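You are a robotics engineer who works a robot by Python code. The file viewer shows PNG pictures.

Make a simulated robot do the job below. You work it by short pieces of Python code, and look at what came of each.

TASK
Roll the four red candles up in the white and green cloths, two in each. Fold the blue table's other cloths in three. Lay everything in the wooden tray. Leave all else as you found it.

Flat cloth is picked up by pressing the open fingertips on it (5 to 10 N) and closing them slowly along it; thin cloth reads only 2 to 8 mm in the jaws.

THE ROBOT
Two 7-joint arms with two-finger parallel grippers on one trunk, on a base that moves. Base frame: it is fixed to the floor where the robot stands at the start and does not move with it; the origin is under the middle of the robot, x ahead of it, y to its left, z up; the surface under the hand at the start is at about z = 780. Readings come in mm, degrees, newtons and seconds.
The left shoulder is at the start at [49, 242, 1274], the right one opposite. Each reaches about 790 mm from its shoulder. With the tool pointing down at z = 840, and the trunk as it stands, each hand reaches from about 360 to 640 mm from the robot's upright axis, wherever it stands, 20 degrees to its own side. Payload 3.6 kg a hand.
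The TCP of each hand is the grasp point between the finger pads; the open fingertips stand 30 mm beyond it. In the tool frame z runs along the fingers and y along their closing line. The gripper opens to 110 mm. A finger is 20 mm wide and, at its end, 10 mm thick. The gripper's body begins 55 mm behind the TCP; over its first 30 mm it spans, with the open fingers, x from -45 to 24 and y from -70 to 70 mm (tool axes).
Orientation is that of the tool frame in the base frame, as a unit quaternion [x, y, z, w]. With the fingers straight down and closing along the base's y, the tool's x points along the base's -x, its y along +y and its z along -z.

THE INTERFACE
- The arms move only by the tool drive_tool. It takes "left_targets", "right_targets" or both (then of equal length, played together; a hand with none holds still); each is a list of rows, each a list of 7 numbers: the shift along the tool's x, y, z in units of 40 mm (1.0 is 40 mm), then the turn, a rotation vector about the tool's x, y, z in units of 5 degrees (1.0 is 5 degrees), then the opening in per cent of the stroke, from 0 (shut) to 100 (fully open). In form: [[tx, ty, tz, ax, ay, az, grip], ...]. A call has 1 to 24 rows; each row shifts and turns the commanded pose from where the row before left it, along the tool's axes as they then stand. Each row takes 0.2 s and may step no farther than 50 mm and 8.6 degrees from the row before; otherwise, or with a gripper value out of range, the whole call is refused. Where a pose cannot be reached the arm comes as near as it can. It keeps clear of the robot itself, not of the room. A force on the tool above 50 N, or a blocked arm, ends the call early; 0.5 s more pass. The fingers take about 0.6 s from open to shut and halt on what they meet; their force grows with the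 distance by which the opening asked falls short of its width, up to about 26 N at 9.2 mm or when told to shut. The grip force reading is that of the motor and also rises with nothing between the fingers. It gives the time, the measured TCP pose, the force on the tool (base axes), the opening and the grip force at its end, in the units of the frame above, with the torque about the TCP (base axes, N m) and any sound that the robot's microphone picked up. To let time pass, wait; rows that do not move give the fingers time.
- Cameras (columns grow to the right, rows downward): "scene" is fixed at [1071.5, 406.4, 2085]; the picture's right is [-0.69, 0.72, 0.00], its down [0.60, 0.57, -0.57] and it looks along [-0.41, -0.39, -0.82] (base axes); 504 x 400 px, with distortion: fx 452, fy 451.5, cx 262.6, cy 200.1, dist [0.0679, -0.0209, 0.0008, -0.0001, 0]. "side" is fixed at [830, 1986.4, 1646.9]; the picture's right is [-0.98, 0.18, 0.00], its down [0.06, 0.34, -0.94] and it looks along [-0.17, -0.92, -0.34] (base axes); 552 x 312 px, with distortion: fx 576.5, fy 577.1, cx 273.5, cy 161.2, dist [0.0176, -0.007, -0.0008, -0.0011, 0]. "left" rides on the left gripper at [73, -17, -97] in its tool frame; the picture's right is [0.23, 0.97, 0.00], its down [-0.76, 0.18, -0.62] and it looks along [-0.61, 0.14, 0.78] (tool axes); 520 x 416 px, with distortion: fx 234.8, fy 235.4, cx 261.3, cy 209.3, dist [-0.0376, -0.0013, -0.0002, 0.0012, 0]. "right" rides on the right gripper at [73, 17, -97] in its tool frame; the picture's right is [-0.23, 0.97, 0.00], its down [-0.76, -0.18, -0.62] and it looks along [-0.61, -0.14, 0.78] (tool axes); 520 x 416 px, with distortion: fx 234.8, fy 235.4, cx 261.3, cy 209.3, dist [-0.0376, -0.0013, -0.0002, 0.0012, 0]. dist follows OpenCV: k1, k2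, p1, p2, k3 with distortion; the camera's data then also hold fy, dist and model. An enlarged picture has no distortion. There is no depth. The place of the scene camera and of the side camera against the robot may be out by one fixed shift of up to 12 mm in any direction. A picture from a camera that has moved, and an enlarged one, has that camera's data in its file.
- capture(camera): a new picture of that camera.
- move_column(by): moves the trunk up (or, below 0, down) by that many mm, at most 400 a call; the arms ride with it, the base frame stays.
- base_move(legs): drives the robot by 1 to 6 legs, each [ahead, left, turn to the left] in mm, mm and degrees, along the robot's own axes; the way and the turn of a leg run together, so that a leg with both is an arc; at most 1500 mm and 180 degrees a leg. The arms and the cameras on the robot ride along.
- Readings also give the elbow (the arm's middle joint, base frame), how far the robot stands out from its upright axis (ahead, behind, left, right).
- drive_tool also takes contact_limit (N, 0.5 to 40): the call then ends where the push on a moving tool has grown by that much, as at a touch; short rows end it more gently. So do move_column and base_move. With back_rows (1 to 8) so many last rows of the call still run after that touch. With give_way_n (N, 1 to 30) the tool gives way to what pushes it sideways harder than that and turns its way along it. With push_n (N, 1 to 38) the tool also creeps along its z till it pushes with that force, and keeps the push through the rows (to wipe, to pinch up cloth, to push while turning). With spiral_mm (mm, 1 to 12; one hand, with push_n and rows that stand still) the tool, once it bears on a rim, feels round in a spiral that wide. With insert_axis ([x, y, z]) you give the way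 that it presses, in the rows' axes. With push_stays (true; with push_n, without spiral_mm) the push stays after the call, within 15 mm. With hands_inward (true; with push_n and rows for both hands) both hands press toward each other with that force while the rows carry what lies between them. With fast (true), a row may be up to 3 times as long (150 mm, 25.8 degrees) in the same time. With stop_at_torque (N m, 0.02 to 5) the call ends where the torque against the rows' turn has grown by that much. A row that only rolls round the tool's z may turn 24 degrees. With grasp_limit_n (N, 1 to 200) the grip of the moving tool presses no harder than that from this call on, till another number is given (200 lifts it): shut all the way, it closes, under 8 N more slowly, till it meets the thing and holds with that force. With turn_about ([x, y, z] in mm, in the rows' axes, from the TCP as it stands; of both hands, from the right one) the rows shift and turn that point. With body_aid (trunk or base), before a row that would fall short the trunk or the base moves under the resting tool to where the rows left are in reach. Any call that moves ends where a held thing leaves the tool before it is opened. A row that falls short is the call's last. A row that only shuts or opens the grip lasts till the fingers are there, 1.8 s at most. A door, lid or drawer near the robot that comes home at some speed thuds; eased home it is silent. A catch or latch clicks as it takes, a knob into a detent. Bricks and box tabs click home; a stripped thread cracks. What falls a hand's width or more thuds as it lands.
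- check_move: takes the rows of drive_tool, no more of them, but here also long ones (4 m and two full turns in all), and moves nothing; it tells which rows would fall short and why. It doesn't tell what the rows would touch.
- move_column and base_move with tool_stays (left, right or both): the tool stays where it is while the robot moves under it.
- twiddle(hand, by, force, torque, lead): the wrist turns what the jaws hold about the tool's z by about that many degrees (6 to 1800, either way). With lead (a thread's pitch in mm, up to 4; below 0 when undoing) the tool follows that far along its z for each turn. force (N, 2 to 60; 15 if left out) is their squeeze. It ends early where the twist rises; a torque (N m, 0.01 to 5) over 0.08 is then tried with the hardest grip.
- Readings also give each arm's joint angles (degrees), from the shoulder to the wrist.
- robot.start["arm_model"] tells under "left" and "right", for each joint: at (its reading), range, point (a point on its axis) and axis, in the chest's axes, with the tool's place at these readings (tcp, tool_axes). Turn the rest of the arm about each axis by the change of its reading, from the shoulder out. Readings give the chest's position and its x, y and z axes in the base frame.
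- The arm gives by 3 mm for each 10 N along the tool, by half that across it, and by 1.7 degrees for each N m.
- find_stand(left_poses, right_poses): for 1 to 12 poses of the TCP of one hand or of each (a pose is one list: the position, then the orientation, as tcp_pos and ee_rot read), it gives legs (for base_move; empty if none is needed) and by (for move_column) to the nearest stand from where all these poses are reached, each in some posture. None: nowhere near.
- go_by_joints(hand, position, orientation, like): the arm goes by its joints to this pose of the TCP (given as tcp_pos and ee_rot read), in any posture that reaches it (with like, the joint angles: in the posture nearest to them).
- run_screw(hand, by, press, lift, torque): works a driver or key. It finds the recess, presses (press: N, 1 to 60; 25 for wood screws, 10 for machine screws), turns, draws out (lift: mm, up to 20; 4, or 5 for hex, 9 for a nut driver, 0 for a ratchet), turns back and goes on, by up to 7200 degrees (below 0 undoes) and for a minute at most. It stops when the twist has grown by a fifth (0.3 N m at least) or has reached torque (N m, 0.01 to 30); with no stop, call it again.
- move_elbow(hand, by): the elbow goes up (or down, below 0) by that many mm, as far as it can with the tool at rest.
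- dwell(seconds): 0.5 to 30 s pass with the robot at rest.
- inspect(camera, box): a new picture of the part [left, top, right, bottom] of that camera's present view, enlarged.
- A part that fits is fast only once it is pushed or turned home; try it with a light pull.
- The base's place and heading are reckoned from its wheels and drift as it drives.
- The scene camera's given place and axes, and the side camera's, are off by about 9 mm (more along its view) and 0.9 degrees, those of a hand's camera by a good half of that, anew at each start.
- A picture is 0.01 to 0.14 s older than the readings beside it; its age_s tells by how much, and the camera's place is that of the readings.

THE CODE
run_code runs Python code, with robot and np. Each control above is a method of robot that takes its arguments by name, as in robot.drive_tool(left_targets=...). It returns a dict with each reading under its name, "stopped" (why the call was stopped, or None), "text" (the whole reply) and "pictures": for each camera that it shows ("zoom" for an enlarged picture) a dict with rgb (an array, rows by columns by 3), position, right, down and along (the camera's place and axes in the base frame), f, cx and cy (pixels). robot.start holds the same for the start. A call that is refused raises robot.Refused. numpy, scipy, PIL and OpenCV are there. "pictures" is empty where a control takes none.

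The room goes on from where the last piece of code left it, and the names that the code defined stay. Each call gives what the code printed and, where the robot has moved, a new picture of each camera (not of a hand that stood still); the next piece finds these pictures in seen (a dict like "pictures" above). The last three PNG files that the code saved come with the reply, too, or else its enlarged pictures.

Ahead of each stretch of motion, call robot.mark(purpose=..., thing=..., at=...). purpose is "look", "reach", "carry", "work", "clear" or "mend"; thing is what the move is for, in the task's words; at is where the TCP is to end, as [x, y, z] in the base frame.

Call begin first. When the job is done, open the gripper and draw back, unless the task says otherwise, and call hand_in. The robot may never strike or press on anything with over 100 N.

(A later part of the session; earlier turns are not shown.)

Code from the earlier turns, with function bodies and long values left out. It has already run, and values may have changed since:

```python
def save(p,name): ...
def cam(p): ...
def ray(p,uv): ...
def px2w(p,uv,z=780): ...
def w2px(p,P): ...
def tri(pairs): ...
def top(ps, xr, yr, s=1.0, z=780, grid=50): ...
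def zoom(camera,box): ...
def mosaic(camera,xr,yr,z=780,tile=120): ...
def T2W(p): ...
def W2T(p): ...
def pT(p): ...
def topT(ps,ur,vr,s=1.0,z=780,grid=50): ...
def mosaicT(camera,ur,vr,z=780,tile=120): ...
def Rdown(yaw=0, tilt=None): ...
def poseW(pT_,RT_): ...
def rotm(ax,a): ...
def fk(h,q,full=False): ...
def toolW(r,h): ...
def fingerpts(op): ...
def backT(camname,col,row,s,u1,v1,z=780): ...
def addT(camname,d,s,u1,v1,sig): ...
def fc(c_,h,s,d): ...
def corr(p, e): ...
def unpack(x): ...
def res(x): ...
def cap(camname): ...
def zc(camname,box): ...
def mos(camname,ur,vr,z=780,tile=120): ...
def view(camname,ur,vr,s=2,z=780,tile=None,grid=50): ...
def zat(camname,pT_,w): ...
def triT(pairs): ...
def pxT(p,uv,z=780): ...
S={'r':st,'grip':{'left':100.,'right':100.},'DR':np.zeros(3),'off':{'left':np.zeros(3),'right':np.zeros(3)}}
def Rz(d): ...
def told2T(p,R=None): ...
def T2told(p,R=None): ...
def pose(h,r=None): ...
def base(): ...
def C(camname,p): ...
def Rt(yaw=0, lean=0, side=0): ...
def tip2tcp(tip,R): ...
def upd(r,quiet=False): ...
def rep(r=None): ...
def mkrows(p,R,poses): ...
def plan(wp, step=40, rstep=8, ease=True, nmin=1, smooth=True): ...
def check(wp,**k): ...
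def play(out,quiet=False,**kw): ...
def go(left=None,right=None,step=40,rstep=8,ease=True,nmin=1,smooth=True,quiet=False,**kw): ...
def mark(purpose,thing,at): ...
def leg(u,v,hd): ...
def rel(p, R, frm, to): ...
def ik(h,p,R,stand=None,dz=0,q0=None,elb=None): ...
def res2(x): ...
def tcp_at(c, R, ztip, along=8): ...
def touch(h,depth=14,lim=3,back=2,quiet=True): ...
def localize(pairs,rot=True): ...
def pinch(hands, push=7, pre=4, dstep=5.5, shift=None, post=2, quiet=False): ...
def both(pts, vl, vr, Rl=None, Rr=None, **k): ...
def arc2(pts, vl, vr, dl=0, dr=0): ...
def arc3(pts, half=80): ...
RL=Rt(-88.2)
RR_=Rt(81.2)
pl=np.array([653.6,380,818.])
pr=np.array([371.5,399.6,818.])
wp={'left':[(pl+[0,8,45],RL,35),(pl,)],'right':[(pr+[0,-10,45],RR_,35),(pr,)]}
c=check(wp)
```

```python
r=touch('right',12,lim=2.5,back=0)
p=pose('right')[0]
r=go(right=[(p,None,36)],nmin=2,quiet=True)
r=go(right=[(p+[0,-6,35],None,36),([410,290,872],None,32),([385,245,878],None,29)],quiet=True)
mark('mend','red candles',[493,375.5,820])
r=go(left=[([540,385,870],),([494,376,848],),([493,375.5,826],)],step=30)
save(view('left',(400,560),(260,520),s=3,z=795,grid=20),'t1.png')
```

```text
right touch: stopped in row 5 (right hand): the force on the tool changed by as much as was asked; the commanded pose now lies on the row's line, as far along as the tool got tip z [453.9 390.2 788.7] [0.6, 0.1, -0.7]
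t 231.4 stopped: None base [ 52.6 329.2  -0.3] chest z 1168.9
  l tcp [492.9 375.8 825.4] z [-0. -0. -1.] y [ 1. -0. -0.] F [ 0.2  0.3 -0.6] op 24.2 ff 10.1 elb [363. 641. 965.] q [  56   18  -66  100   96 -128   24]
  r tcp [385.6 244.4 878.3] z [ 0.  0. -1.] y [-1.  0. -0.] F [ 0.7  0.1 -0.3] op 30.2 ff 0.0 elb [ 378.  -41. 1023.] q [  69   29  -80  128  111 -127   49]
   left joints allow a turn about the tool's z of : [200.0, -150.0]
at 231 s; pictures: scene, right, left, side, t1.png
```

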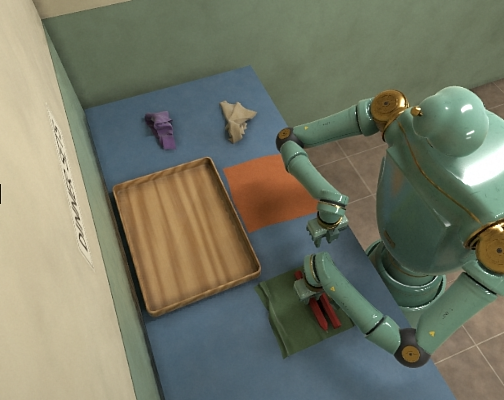

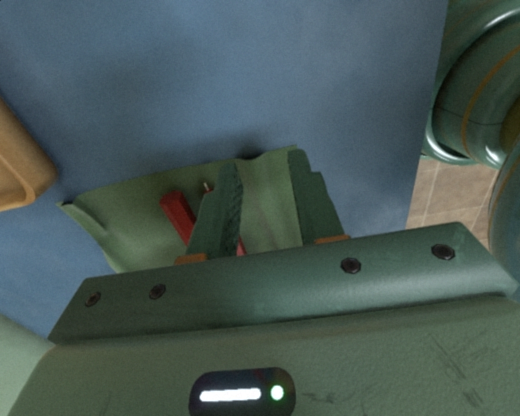

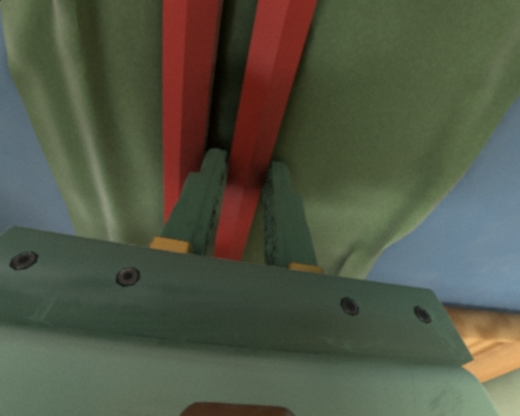

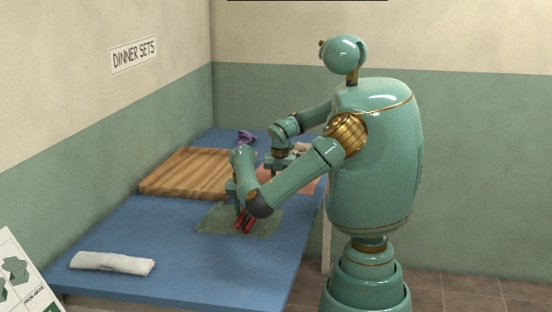

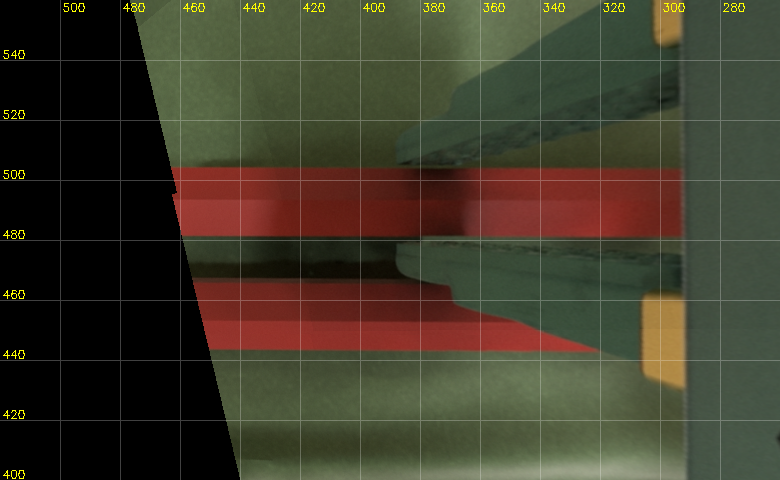

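```python
r=touch('left',12,lim=2.5,back=0)
p=pose('left')[0]
r=go(left=[(p,None,29)],nmin=2,quiet=True,grasp_limit_n=200)
mark('reach','green cloth',[382,303,828])
r=go(left=[(p+[0,2,32],None,29),([440,440,865],None,29),([395,462,850],None,29),([392,463,830],None,29)],right=[([385,247,877],),([384,275,865],),([382,300,850],),([382,303,830],)],step=30)
a=view('left',(330,530),(360,540),s=3,z=782,grid=20);b=view('right',(330,530),(230,410),s=3,z=782,grid=20)
save(np.hstack([a,b]),'t1.png')
```

```text
left touch: stopped in row 4 (left hand): the force on the tool changed by as much as was asked; the commanded pose now lies on the row's line, as far along as the tool got tip z [492.4 375.4 791. ] [0.1, 0.0, -0.5]
t 235.8 stopped: None base [ 52.6 329.2  -0.3] chest z 1168.9
  l tcp [391.7 462.9 830.9] z [-0. -0. -1.] y [ 1. -0. -0.] F [-0.   0.3 -0.1] op 28.8 ff 0.0 elb [305. 745. 970.] q [  48   39  -67  129   97 -128   34]
  r tcp [382.2 303.6 829.6] z [ 0.  0. -1.] y [-1. -0. -0.] F [ 0.6  0.1 -0.2] op 30.2 ff 0.1 elb [374.  16. 983.] q [  62   18  -82  118  100 -126   48]
   left joints allow a turn about the tool's z of : [210.0, -140.0]
   right joints allow a turn about the tool's z of : [120.0, -230.0]
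at 236 s; pictures: scene, right, left, side, t1.png
```

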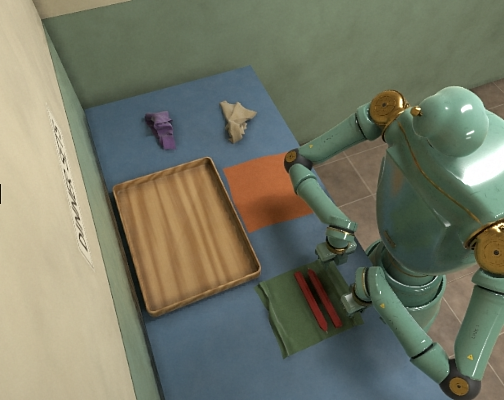

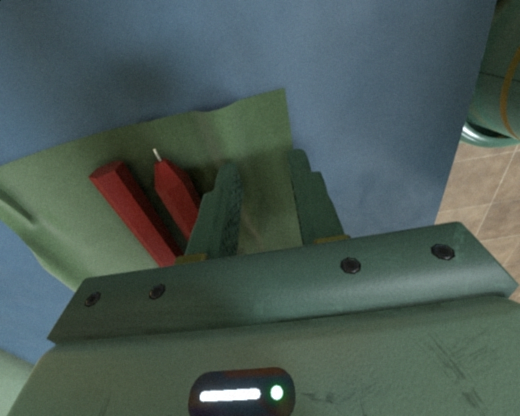

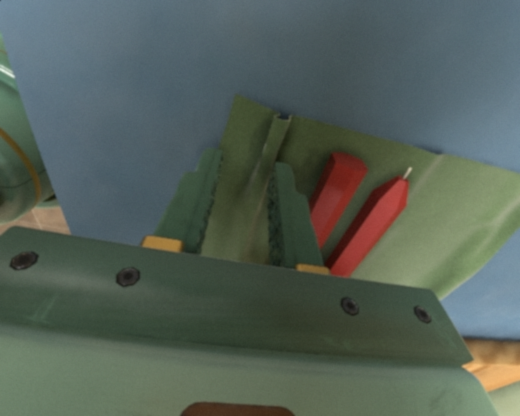

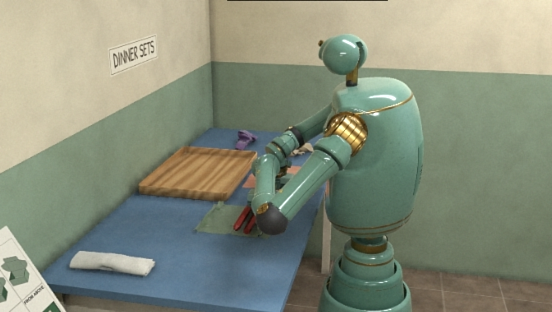

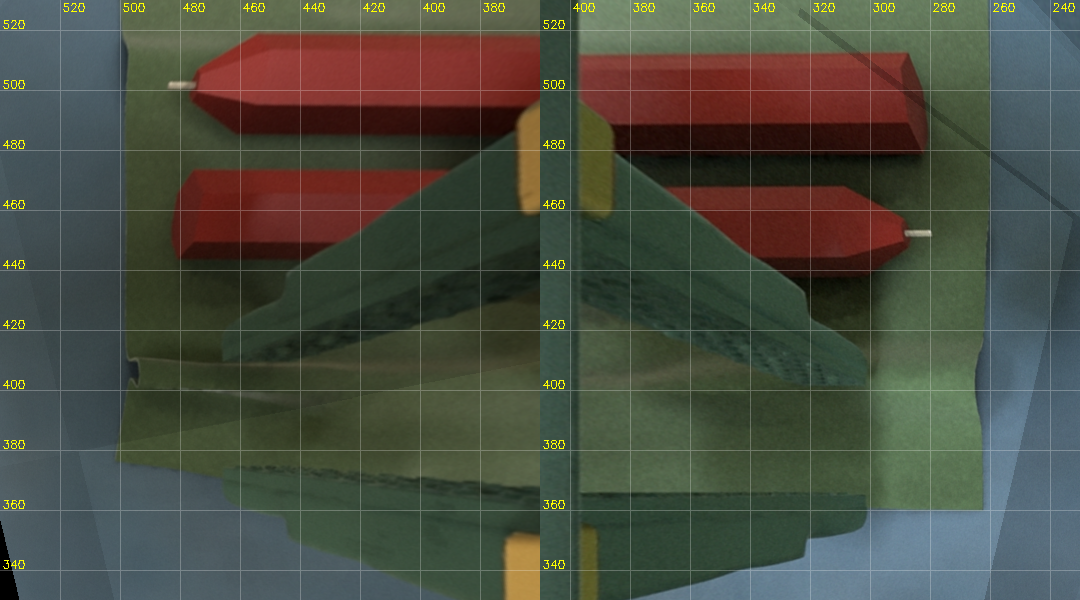

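```python
mark('reach','green cloth',[388,303,811])
r=go(left=[([394,463,817],)],right=[([383,303,816],)],quiet=True,step=8)
r=pinch(['left','right'],pre=5,dstep=4.8,shift={'left':6,'right':-6})
def arc4(pts,vl,vr):
    # (u left, u right, z of the tips, tilt[, opening])
    L=[];Rr=[]
    for p in pts:
        a=Rt(-90,0,-p[3]);b=Rt(90,0,p[3]);o=p[4] if len(p)>4 else None
        L.append((tip2tcp([p[0],vl,p[2]],a),a,o));Rr.append((tip2tcp([p[1],vr,p[2]],b),b,o))
    return {'left':L,'right':Rr}
if r['left_finger_force']>8 and r['right_finger_force']>8:
    wp=arc4([(407,399,805,0),(432,430,826,-5),(470,470,828,-14),(503,505,816,-20)],462.5,303.5)
    c=check(wp,step=14)
    if 'every row' in c['text']:
        mark('work','green cloth',wp['right'][-1][0])
        r=go(**wp,step=14)
        save(zat('side',[500,470,800],80),'t2.png')
        save(np.hstack([zc('left',[130,40,390,248])['rgb'],zc('right',[130,40,390,248])['rgb']]),'t1.png')
```

```text
t 241.0 stopped: None base [ 52.5 329.2  -0.3] chest z 1169.0
  l tcp [399.6 462.9 813.2] z [-0. -0. -1.] y [ 1.  0. -0.] F [-1.3  0.9 10.6] op 2.1 ff 26.0 elb [299. 741. 962.] q [  46   38  -66  125   93 -125   29]
  r tcp [388.3 303.2 809.5] z [ 0.    0.01 -1.  ] y [-1.  0. -0.] F [-1.1 -0.5  5.7] op 2.0 ff 10.5 elb [364.  15. 972.] q [  59   18  -82  115   95 -123   43]
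   left_mean force : [-1.4, 0.64, 6.95]
   right_mean force : [-1.34, 0.12, 6.12]
   left joints allow a turn about the tool's z of : [200.0, -140.0]
   right joints allow a turn about the tool's z of : [130.0, -220.0]
12 rows: every row is in reach
t 243.8 stopped: None base [ 52.6 329.2  -0.3] chest z 1168.6
  l tcp [514.3 462.1 841.8] z [-0.34 -0.01 -0.94] y [ 0.94 -0.   -0.34] F [-0.2  0.4  0. ] op 2.1 ff 26.3 elb [ 379.  684. 1008.] q [  64   26  -66   87  125 -134   15]
  r tcp [515.9 303.1 840.8] z [-0.34 -0.   -0.94] y [-0.94  0.    0.34] F [ 0.3 -0.2  0.1] op 2.0 ff 11.2 elb [ 408.   70. 1023.] q [  71    8  -72   72  123 -130   18]
   left joints allow a turn about the tool's z of : [200.0, -200.0]
   right joints allow a turn about the tool's z of : [190.0, -210.0]
at 244 s; pictures: scene, right, left, side, t2.png, t1.png
```

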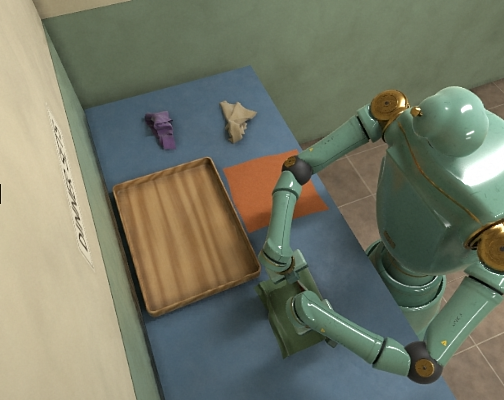

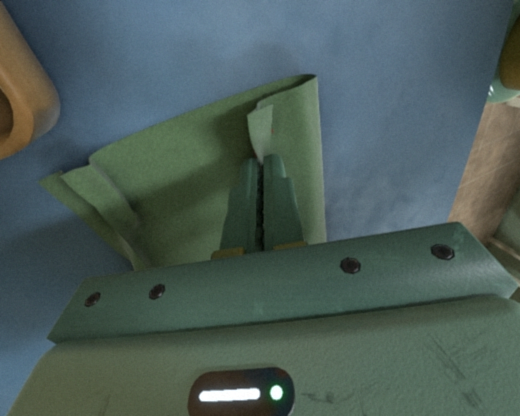

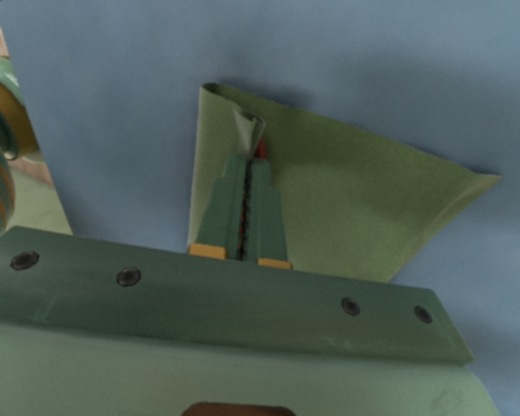

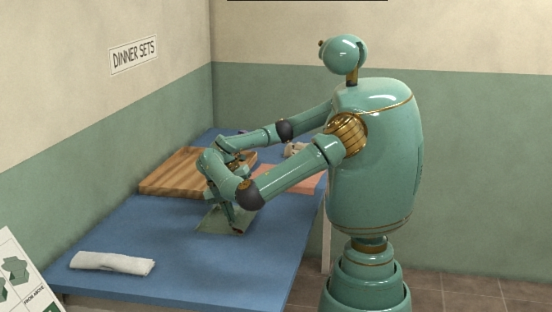

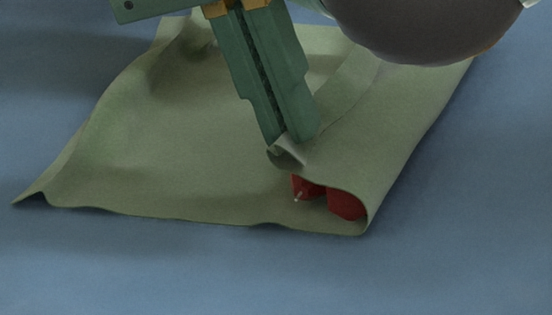

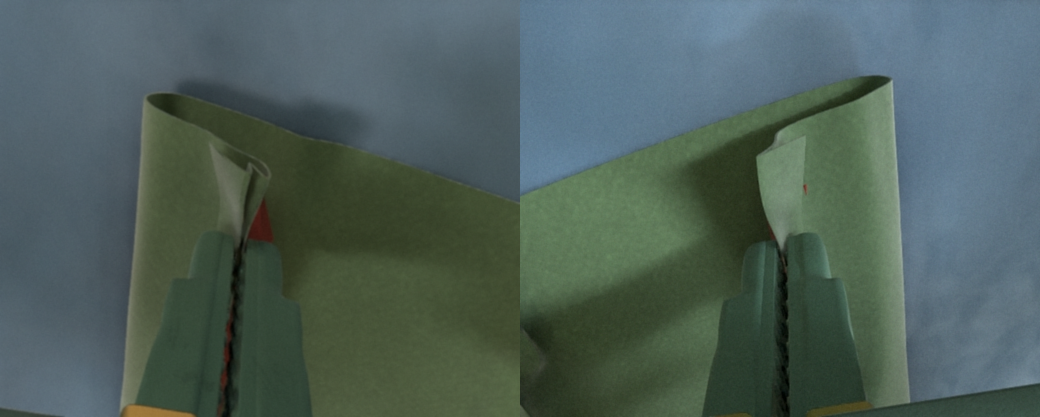

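```python
mark('work','green cloth',[536,303,828])
r=go(**arc4([(513,514,809,-20),(519,520,800,-20)],462.5,303.5),step=8,quiet=True)
r=go(**arc4([(529,530,803,-20,22)],462.5,303.5),nmin=4,ease=False,quiet=True)
mark('reach','green cloth',[600,303,835])
r=go(**arc4([(540,541,806,-18,28),(565,565,822,-8,34),(600,600,812,0,40)],462.5,303.5),step=16)
a=view('left',(440,680),(360,540),s=3,z=783,grid=20);b=view('right',(440,680),(230,410),s=3,z=783,grid=20)
save(np.hstack([a,b]),'t1.png')
save(zat('side',[540,470,795],90),'t2.png')
```

```text
t 247.7 stopped: None base [ 52.6 329.2  -0.3] chest z 1169.0
  l tcp [599.9 462.5 841.8] z [ 0.01 -0.   -1.  ] y [1.   0.   0.01] F [-0.3  0.3  0.1] op 40.3 ff 0.1 elb [379. 660. 993.] q [  61   21  -55   82   95 -124   -1]
  r tcp [600.1 304.1 842.2] z [ 0. -0. -1.] y [-1. -0. -0.] F [ 0.1 -0.1 -0.2] op 39.0 ff 0.1 elb [ 409.   86. 1025.] q [  71    5  -67   67   95 -117    3]
   left joints allow a turn about the tool's z of : [170.0, -170.0]
   right joints allow a turn about the tool's z of : [170.0, -170.0]
at 248 s; pictures: scene, right, left, side, t1.png, t2.png
```

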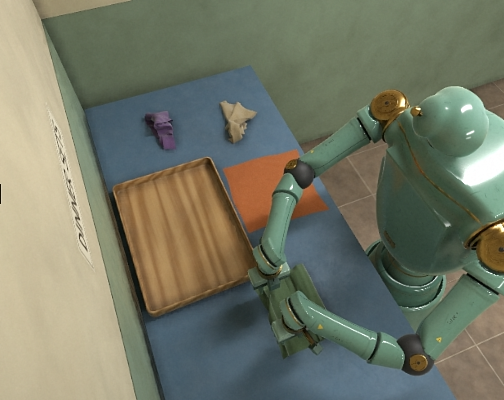

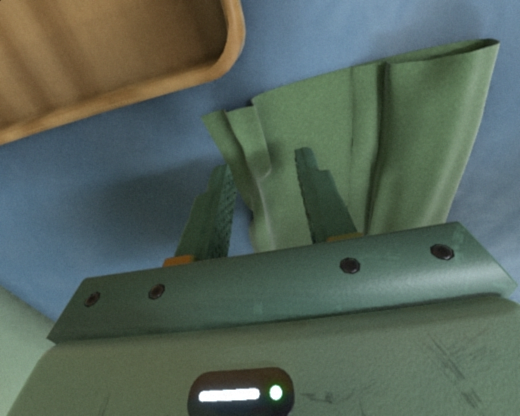

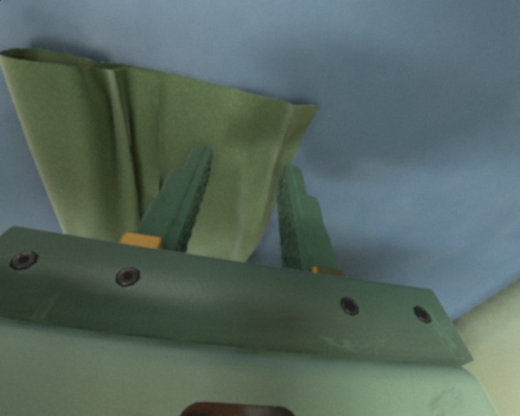

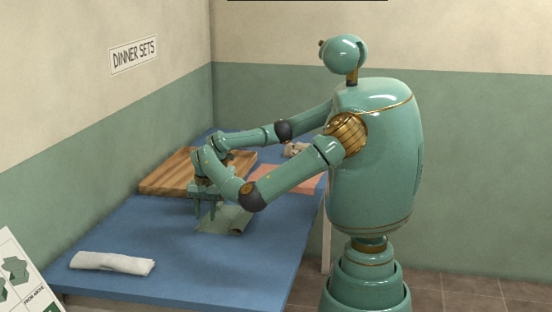

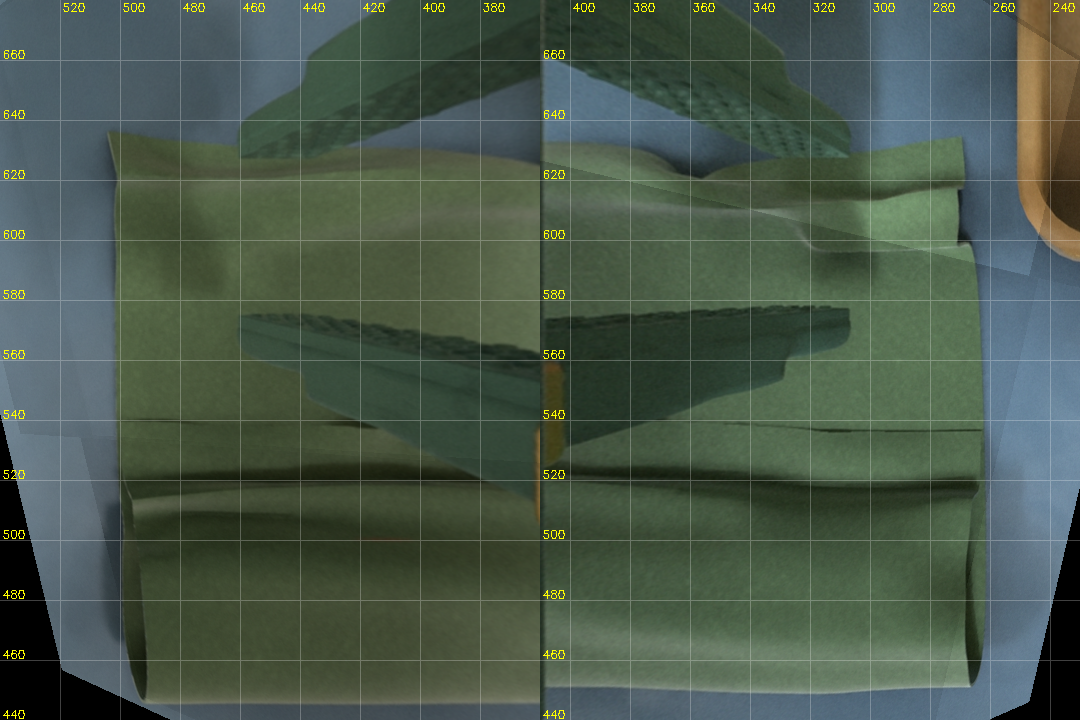

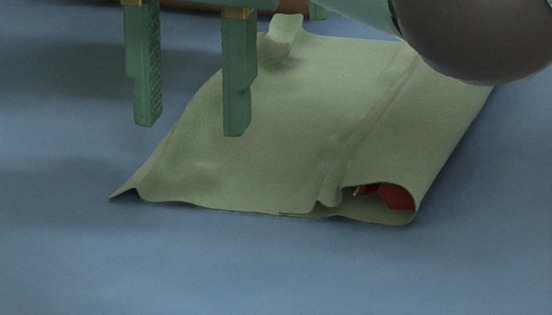

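```python
mark('reach','green cloth',[602,303,811])
r=go(left=[([609,462.5,832],None,30),([609,462.5,818],None,30)],right=[([607,303.5,832],None,31),([607,303.5,819],None,31)],quiet=True,step=10)
r=pinch(['left','right'],pre=5,dstep=4.8,shift={'left':-6,'right':6})
if r['left_finger_force']>8 and r['right_finger_force']>8:
    wp=arc4([(594,592,808,0),(565,564,846,0),(515,515,866,6),(470,470,850,14),(444,444,822,20),(437,437,806,20)],462.5,303.5)
    c=check(wp,step=18)
    if 'every row' in c['text']:
        mark('work','green cloth',wp['right'][-1][0])
        r=go(**wp,step=18)
        save(zat('side',[470,470,800],80),'t2.png')
        save(np.hstack([zc('left',[130,40,390,248])['rgb'],zc('right',[130,40,390,248])['rgb']]),'t1.png')
```

```text
t 254.1 stopped: None base [ 52.6 329.2  -0.3] chest z 1169.1
  l tcp [602.7 461.6 810.2] z [ 0.01 -0.   -1.  ] y [1.   0.   0.01] F [ 1.3 -0.1  5.3] op 2.1 ff 26.2 elb [373. 652. 981.] q [  58   20  -55   78   88 -118   -6]
  r tcp [600.8 303.4 811.4] z [ 0.01 -0.   -1.  ] y [-1.    0.   -0.01] F [ 1.3 -0.7  8. ] op 2.3 ff 9.6 elb [ 403.   92. 1013.] q [  68    4  -67   63   89 -112   -2]
   left_mean force : [1.7, -0.73, 7.28]
   right_mean force : [1.18, -0.64, 6.72]
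   left joints allow a turn about the tool's z of : [160.0, -180.0]
   right joints allow a turn about the tool's z of : [170.0, -170.0]
15 rows: every row is in reach
t 257.5 stopped: None base [ 52.6 329.2  -0.3] chest z 1169.0
  l tcp [426.8 463.3 833.1] z [ 0.34 -0.   -0.94] y [ 0.94 -0.    0.34] F [-0.2 -0.4  0.3] op 2.1 ff 25.9 elb [288. 747. 958.] q [  44   40  -68  133   70 -123   29]
  r tcp [426.5 303.2 831.9] z [ 0.33  0.   -0.94] y [-0.94  0.   -0.33] F [ 0.4  0.5 -0.6] op 2.3 ff 10.1 elb [374.  15. 984.] q [  63   18  -86  120   80 -126   48]
   left joints allow a turn about the tool's z of : [210.0, -190.0]
   right joints allow a turn about the tool's z of : [160.0, -220.0]
at 258 s; pictures: scene, right, left, side, t2.png, t1.png
```

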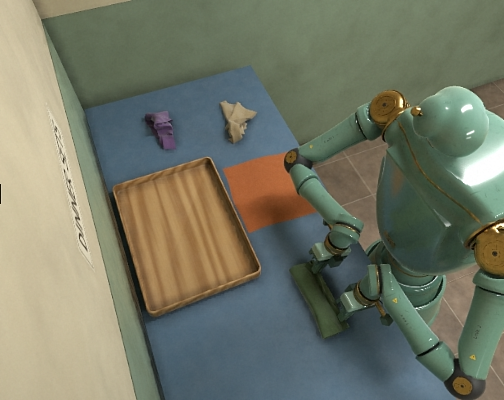

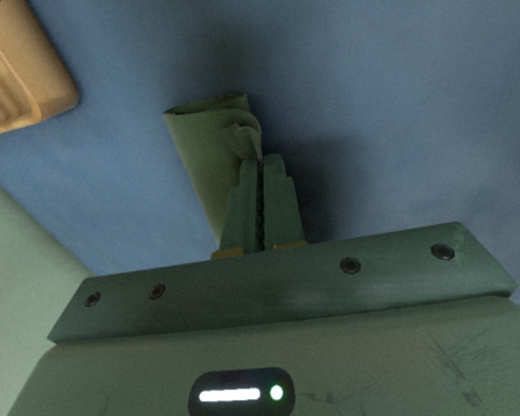

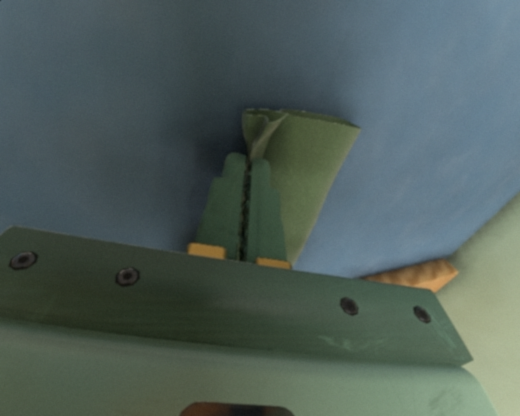

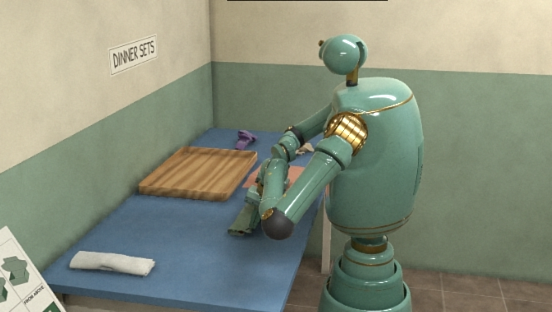

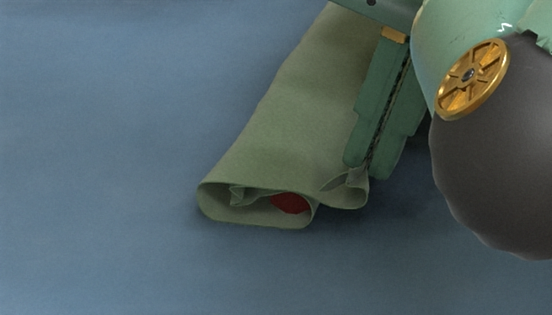

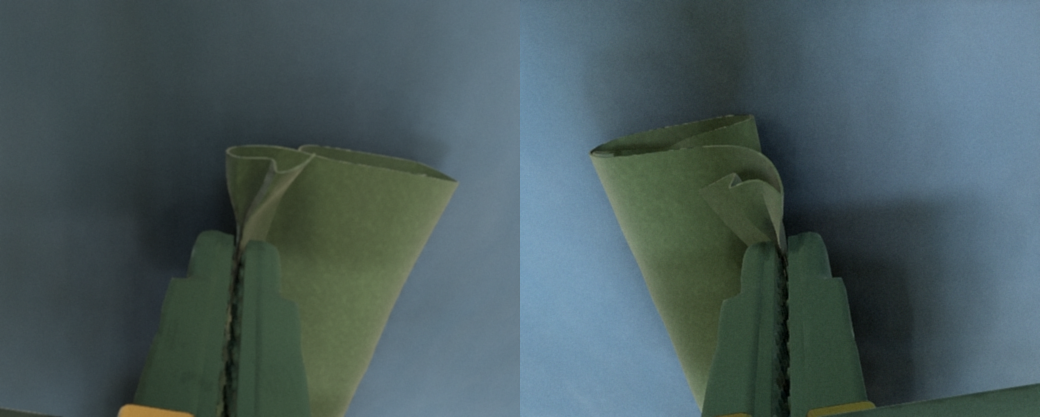

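```python
mark('work','green cloth',[405,303,822])
r=go(**arc4([(424,424,800,20),(420,420,792,20)],462.5,303.5),step=9,quiet=True)
r=go(**arc4([(408,408,792,20,24)],462.5,303.5),nmin=4,ease=False,quiet=True)
RL=Rt(-90,25)
wp=arc4([(400,400,802,18,26),(420,420,840,8,50)],462.5,303.5)
wp['left'].append(([465,440,885],Rt(-90,15),90));wp['right'].append(([450,200,900],Rt(70),40))
mark('clear','green cloth',[450,200,900])
r=go(**wp,step=22)
save(view('scene',(350,560),(220,560),s=3,z=790,grid=20),'t1.png')
save(zat('side',[470,450,800],90),'t2.png')
save(np.hstack([cap('left')['rgb'],cap('right')['rgb']]),'t3.png')
```

```text
t 262.4 stopped: None base [ 52.6 329.2  -0.3] chest z 1168.9
  l tcp [465.6 438.8 884.9] z [-0.   -0.25 -0.97] y [ 1.   -0.01  0.  ] F [0.5 0.3 0.4] op 89.5 ff 0.1 elb [321. 729. 972.] q [  49   35  -51  120  105 -122   18]
  r tcp [449.9 200.2 899.4] z [-0.  0. -1.] y [-0.94  0.34  0.  ] F [ 0.1  0.3 -0.4] op 41.2 ff 0.1 elb [ 371.  -74. 1048.] q [  72   36  -73  121  115 -126   54]
   left joints allow a turn about the tool's z of : [200.0, -160.0]
   right joints allow a turn about the tool's z of : [130.0, -240.0]
at 262 s; pictures: scene, right, left, side, t1.png, t2.png, t3.png
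```

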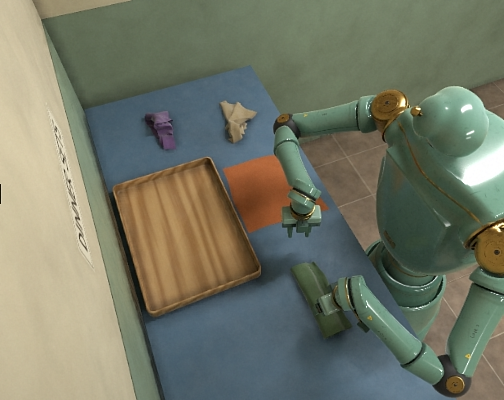

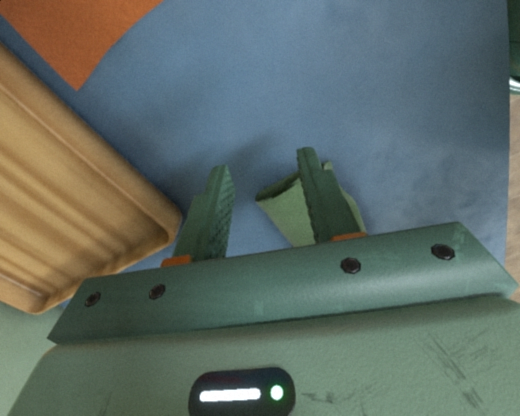

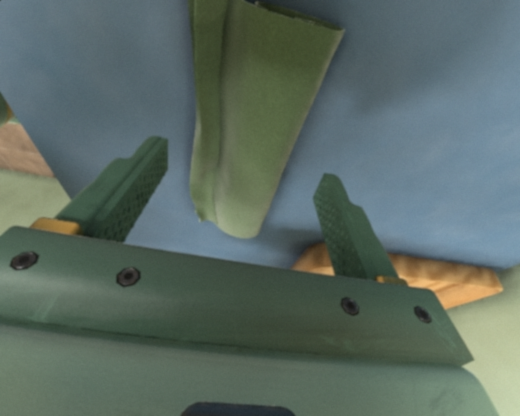

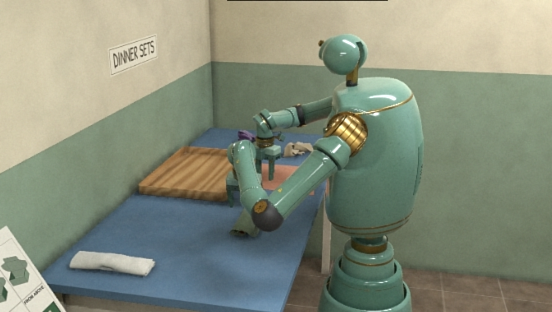

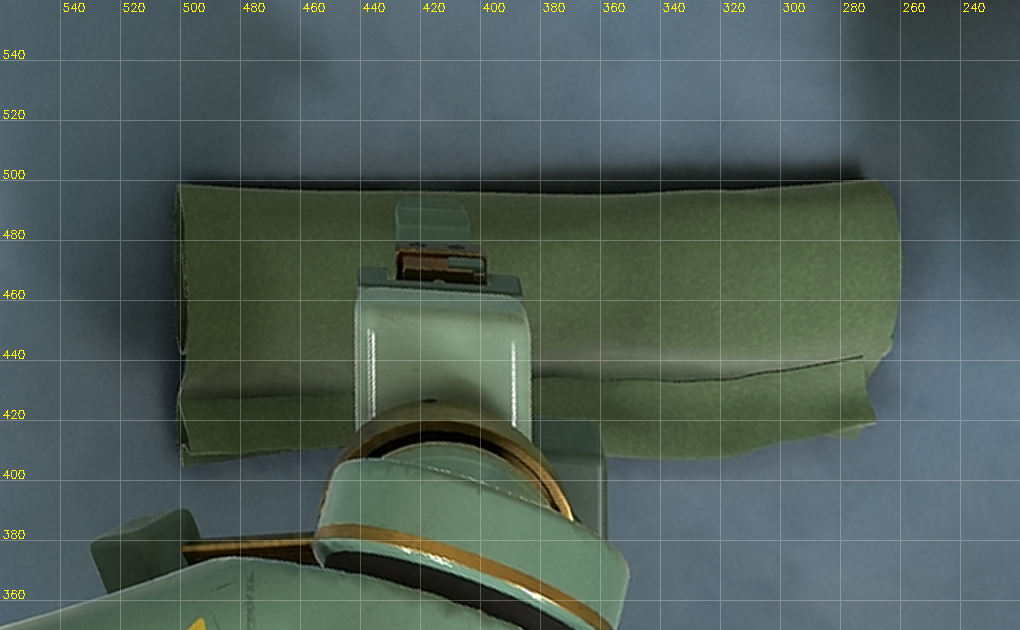

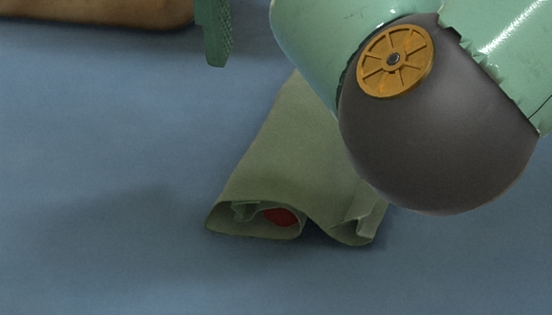

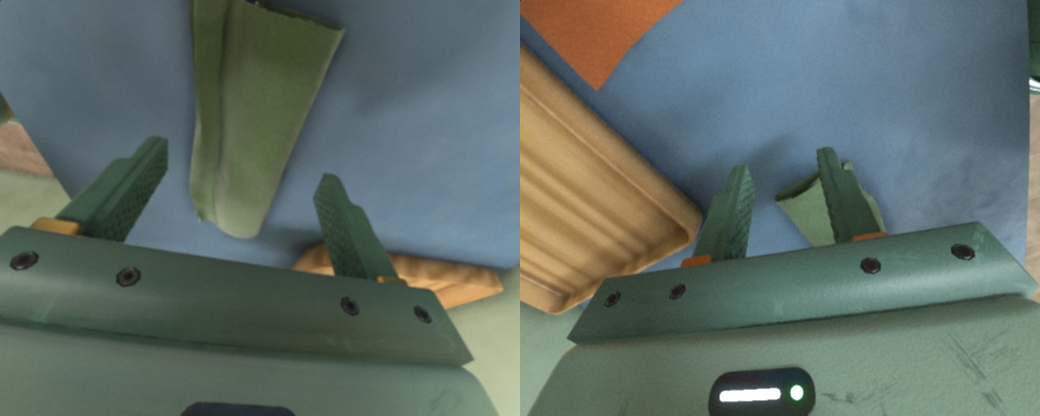

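```python
S['DR'][0]-=8
RL=Rt(-90,25)
pl=tcp_at([470.5,382],RL,788.5)
mark('reach','green roll',pl)
r=go(left=[(pl+[0,14,42],RL,72),(pl,RL,72)],step=18,quiet=True)
save(zc('left',[110,0,400,232]),'t2.png')
r=go(left=[(pl+[-1,0,0],None,56)],nmin=4,ease=False,quiet=True)
r=go(left=[(None,None,0)],grasp_limit_n=9)
save(zc('left',[110,0,400,232]),'t1.png')
save(zat('side',[470,450,800],70),'t3.png')
```

```text
t 266.4 stopped: None base [ 44.6 329.2  -0.3] chest z 1168.8
  l tcp [469.4 391.7 816.3] z [-0.01 -0.42 -0.91] y [ 1.   -0.   -0.01] F [-0.1  0.2  1.9] op 50.0 ff 7.7 elb [274. 685. 915.] q [  36   26  -44  109   88 -107   -3]
  r tcp [442.7 200.2 899.5] z [-0.  0. -1.] y [-0.94  0.34  0.  ] F [ 0.2  0.3 -0.4] op 41.2 ff 0.0 elb [ 363.  -74. 1048.] q [  72   36  -73  121  115 -126   54]
   left_mean force : [0.03, 0.44, 0.73]
   right_mean force : [0.17, 0.22, -0.35]
   left joints allow a turn about the tool's z of : [170.0, -170.0]
at 267 s; pictures: scene, left, side, t2.png, t1.png, t3.png
```

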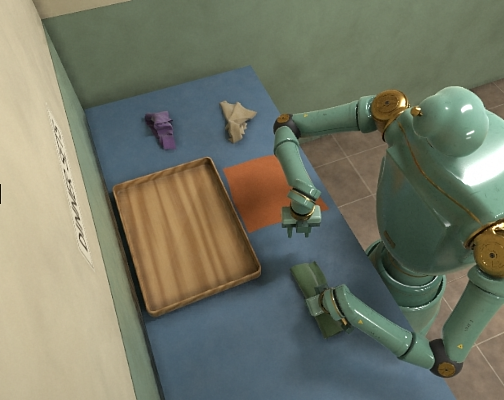

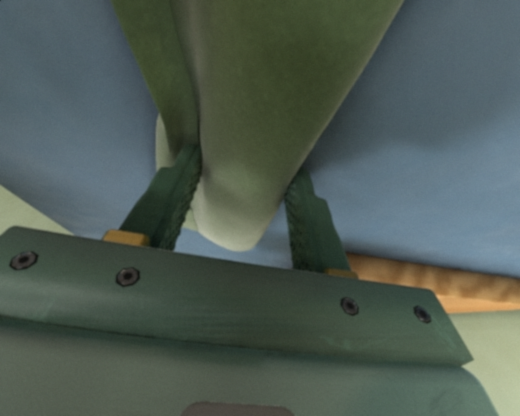

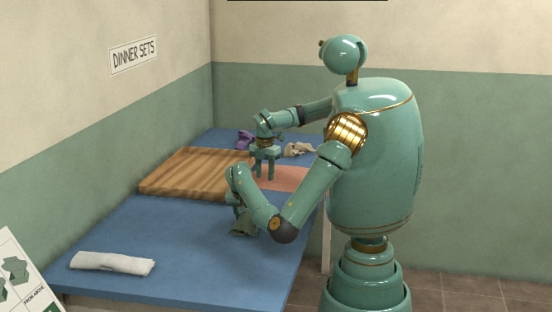

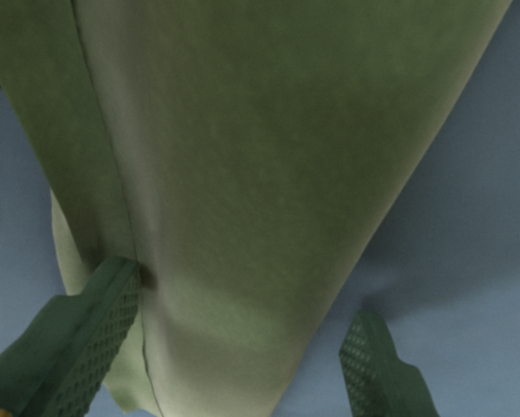

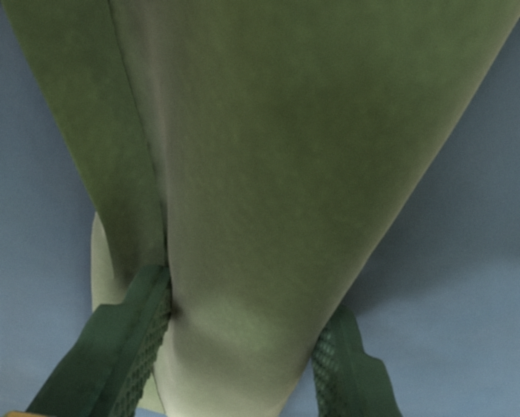

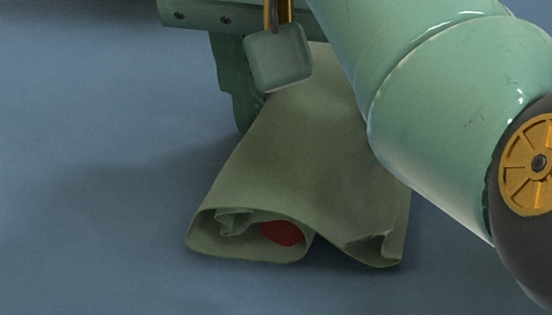

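```python
p=pose('left')[0];R0=Rt(0,25)
e=tcp_at([765,520],R0,788.5)
wp={'left':[(p+[0,3,50],None),([580,500,890],Rt(-55,25)),([715,590,882],Rt(-8,25)),(e+[0,76,44],R0),(e+[0,42,16],R0),(e+[0,0,7],R0)]}
c=check(wp,step=26)
if 'every row' in c['text']:
    mark('carry','green roll',e)
    r=go(**wp,step=26)
    r=touch('left',12,lim=3,back=0)
    save(zat('side',[760,520,800],110),'t2.png')
    save(view('scene',(600,920),(400,640),s=2.5,z=790,grid=20),'t1.png')
```

```text
21 rows: every row is in reach
t 267.6 stopped: stopped in row 4 (left hand): the held thing left the tool; the commanded pose is now the measured one base [ 44.6 329.2  -0.3] chest z 1168.9
  l tcp [473.6 401.7 872.2] z [ 0.04 -0.42 -0.91] y [1.   0.09 0.  ] F [-0.   0.3  0. ] op 37.7 ff 0.3 elb [294. 702. 937.] q [  41   29  -44  116   95 -113   11]
  r tcp [442.8 200.3 899.4] z [-0.  0. -1.] y [-0.94  0.34  0.  ] F [-0.1  0.4 -0.4] op 41.2 ff 0.0 elb [ 363.  -74. 1048.] q [  72   36  -73  121  115 -126   54]
   left joints allow a turn about the tool's z of : [180.0, -160.0]
   stopped in row 4 (left hand) : the held thing left the tool; the commanded pose is now the measured one
left touch: None tip z [474.8 389.2 832.9] [0.3, 0.2, 0.1]
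at 270 s; pictures: scene, left, side, t2.png, t1.png
```

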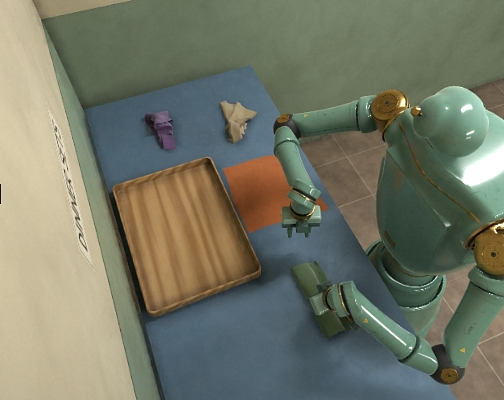

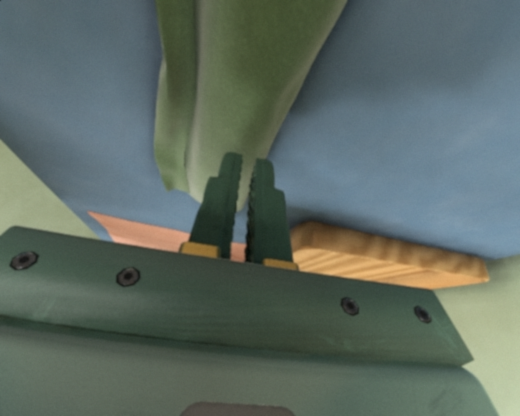

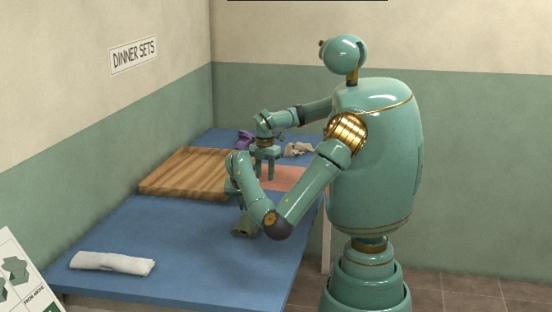

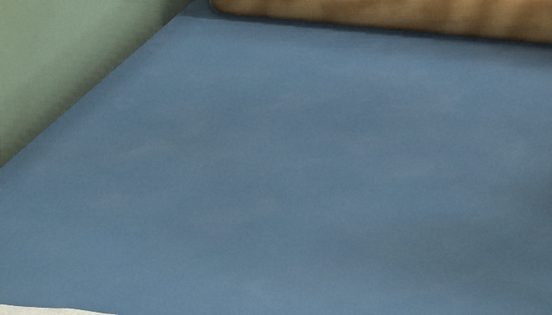

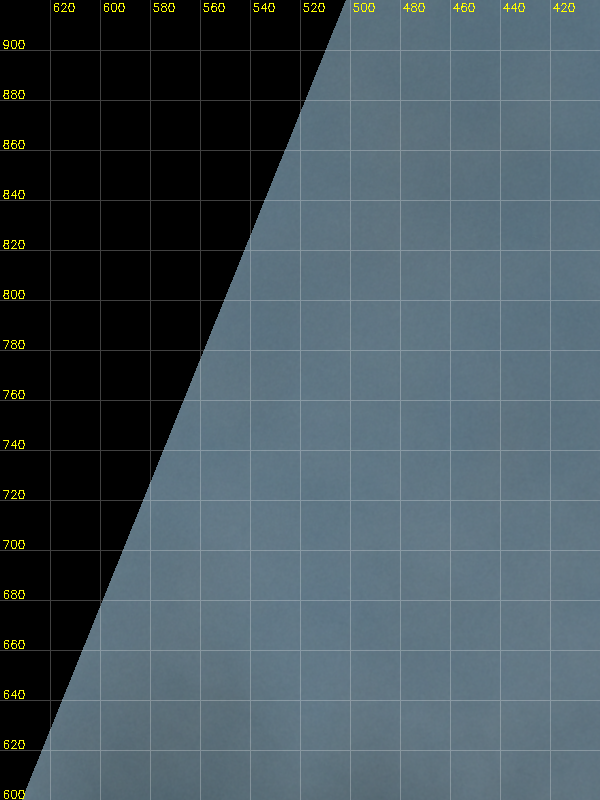

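```python
pl=tcp_at([470.5,382],RL,788.5)
mark('mend','green roll',pl)
r=go(left=[(pl+[0,10,36],RL,76)],nmin=4,grasp_limit_n=200)
save(view('scene',(350,560),(220,560),s=3,z=790,grid=20),'t1.png')
save(zat('side',[470,480,795],55),'t2.png')
save(view('left',(380,540),(240,480),s=3.5,z=792,grid=20),'t3.png')
```

```text
t 270.7 stopped: None base [ 44.6 329.2  -0.3] chest z 1168.9
  l tcp [470.8 400.9 851.6] z [ 0.   -0.42 -0.91] y [1. 0. 0.] F [0.2 0.4 0.4] op 76.5 ff 0.0 elb [287. 699. 930.] q [  40   28  -44  113   94 -111    3]
  r tcp [442.8 200.2 899.5] z [-0.  0. -1.] y [-0.94  0.34  0.  ] F [ 0.   0.4 -0.5] op 41.2 ff 0.2 elb [ 363.  -74. 1048.] q [  72   36  -73  121  115 -126   54]
   left joints allow a turn about the tool's z of : [170.0, -170.0]
at 271 s; pictures: scene, left, side, t1.png, t2.png, t3.png
```

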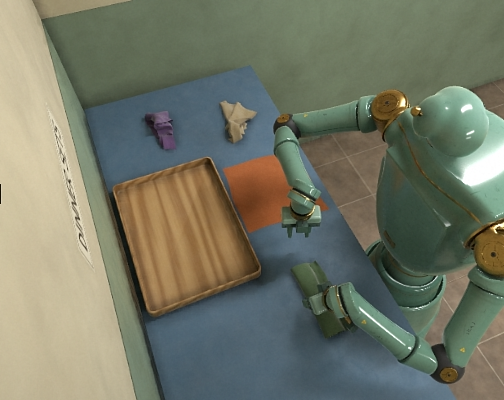

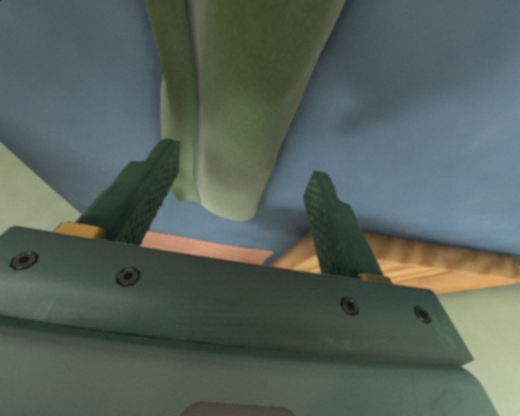

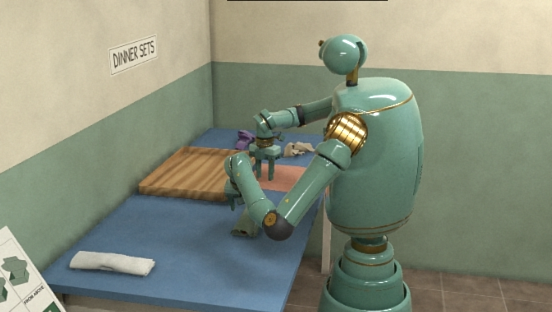

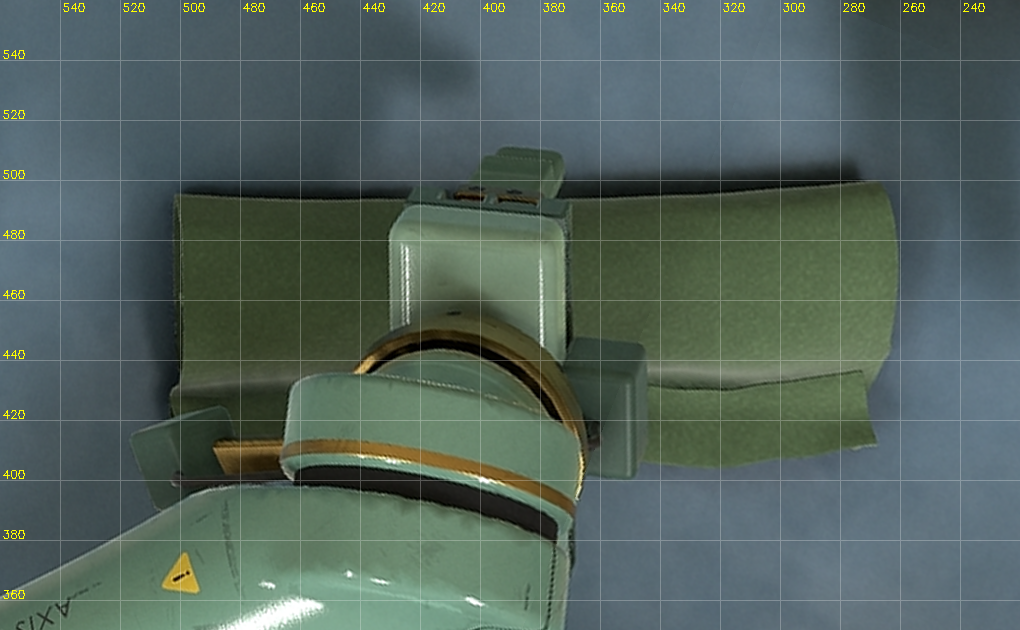

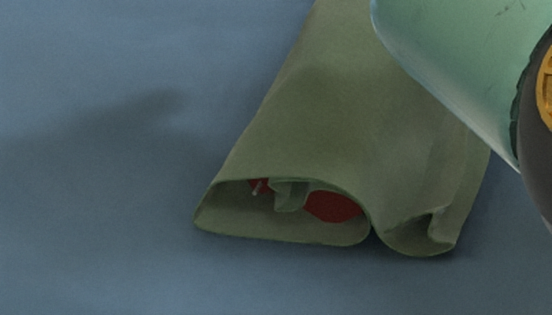

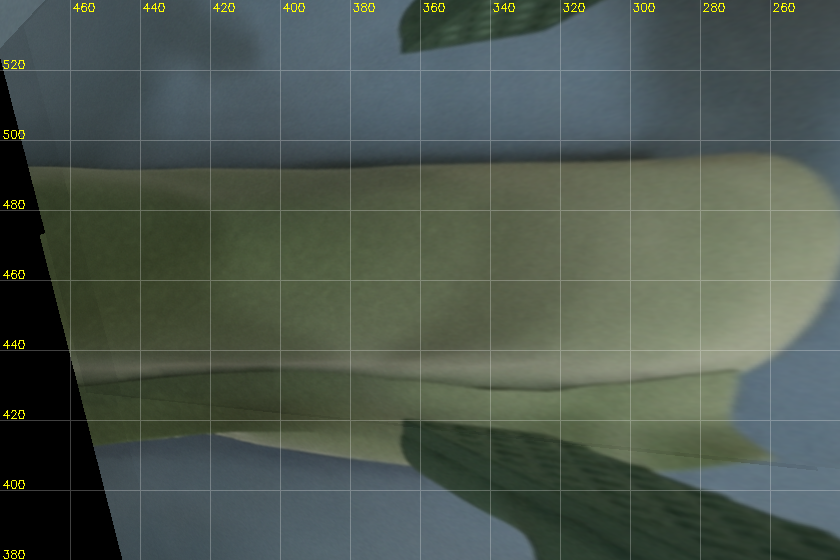

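```python
pl=tcp_at([464.5,382],RL,791)
r=go(left=[(pl+[0,6,22],RL,72),(pl,RL,72)],step=14,quiet=True)
r=touch('left',14,lim=4,back=1.5)
p=pose('left')[0]
r=go(left=[(p,None,56)],nmin=3,ease=False,quiet=True)
r=go(left=[(None,None,0)],grasp_limit_n=15)
r=go(left=[(p+[0,2,25],)],step=8,ease=False)
save(zat('side',[470,450,810],70),'t3.png')
```

```text
left touch: None tip z [465.2 379.  787.5] [0.2, 0.5, 0.2]
t 276.0 stopped: None base [ 44.6 329.2  -0.3] chest z 1169.4
  l tcp [464.4 391.7 815.2] z [ 0.01 -0.42 -0.91] y [1. 0. 0.] F [0.2 0.2 1.2] op 45.6 ff 12.9 elb [268. 687. 913.] q [  35   26  -44  110   87 -107   -3]
  r tcp [442.7 200.2 899.5] z [-0.  0. -1.] y [-0.94  0.34  0.  ] F [ 0.   0.4 -0.5] op 41.2 ff 0.0 elb [ 363.  -74. 1049.] q [  72   36  -73  121  115 -126   53]
   left_mean force : [0.32, 0.36, 0.62]
   right_mean force : [0.16, 0.26, -0.46]
   left joints allow a turn about the tool's z of : [170.0, -170.0]
t 277.3 stopped: None base [ 44.6 329.2  -0.3] chest z 1169.4
  l tcp [465.3 393.5 839. ] z [ 0.   -0.42 -0.91] y [1. 0. 0.] F [ 0.1  0.4 -1.3] op 45.6 ff 13.0 elb [280. 694. 923.] q [  38   27  -44  113   91 -110    2]
  r tcp [442.8 200.2 899.5] z [-0.  0. -1.] y [-0.94  0.34  0.  ] F [ 0.   0.2 -0.5] op 41.2 ff 0.0 elb [ 363.  -74. 1049.] q [  72   36  -73  121  115 -126   53]
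   left joints allow a turn about the tool's z of : [170.0, -170.0]
at 277 s; pictures: scene, left, side, t3.png
```

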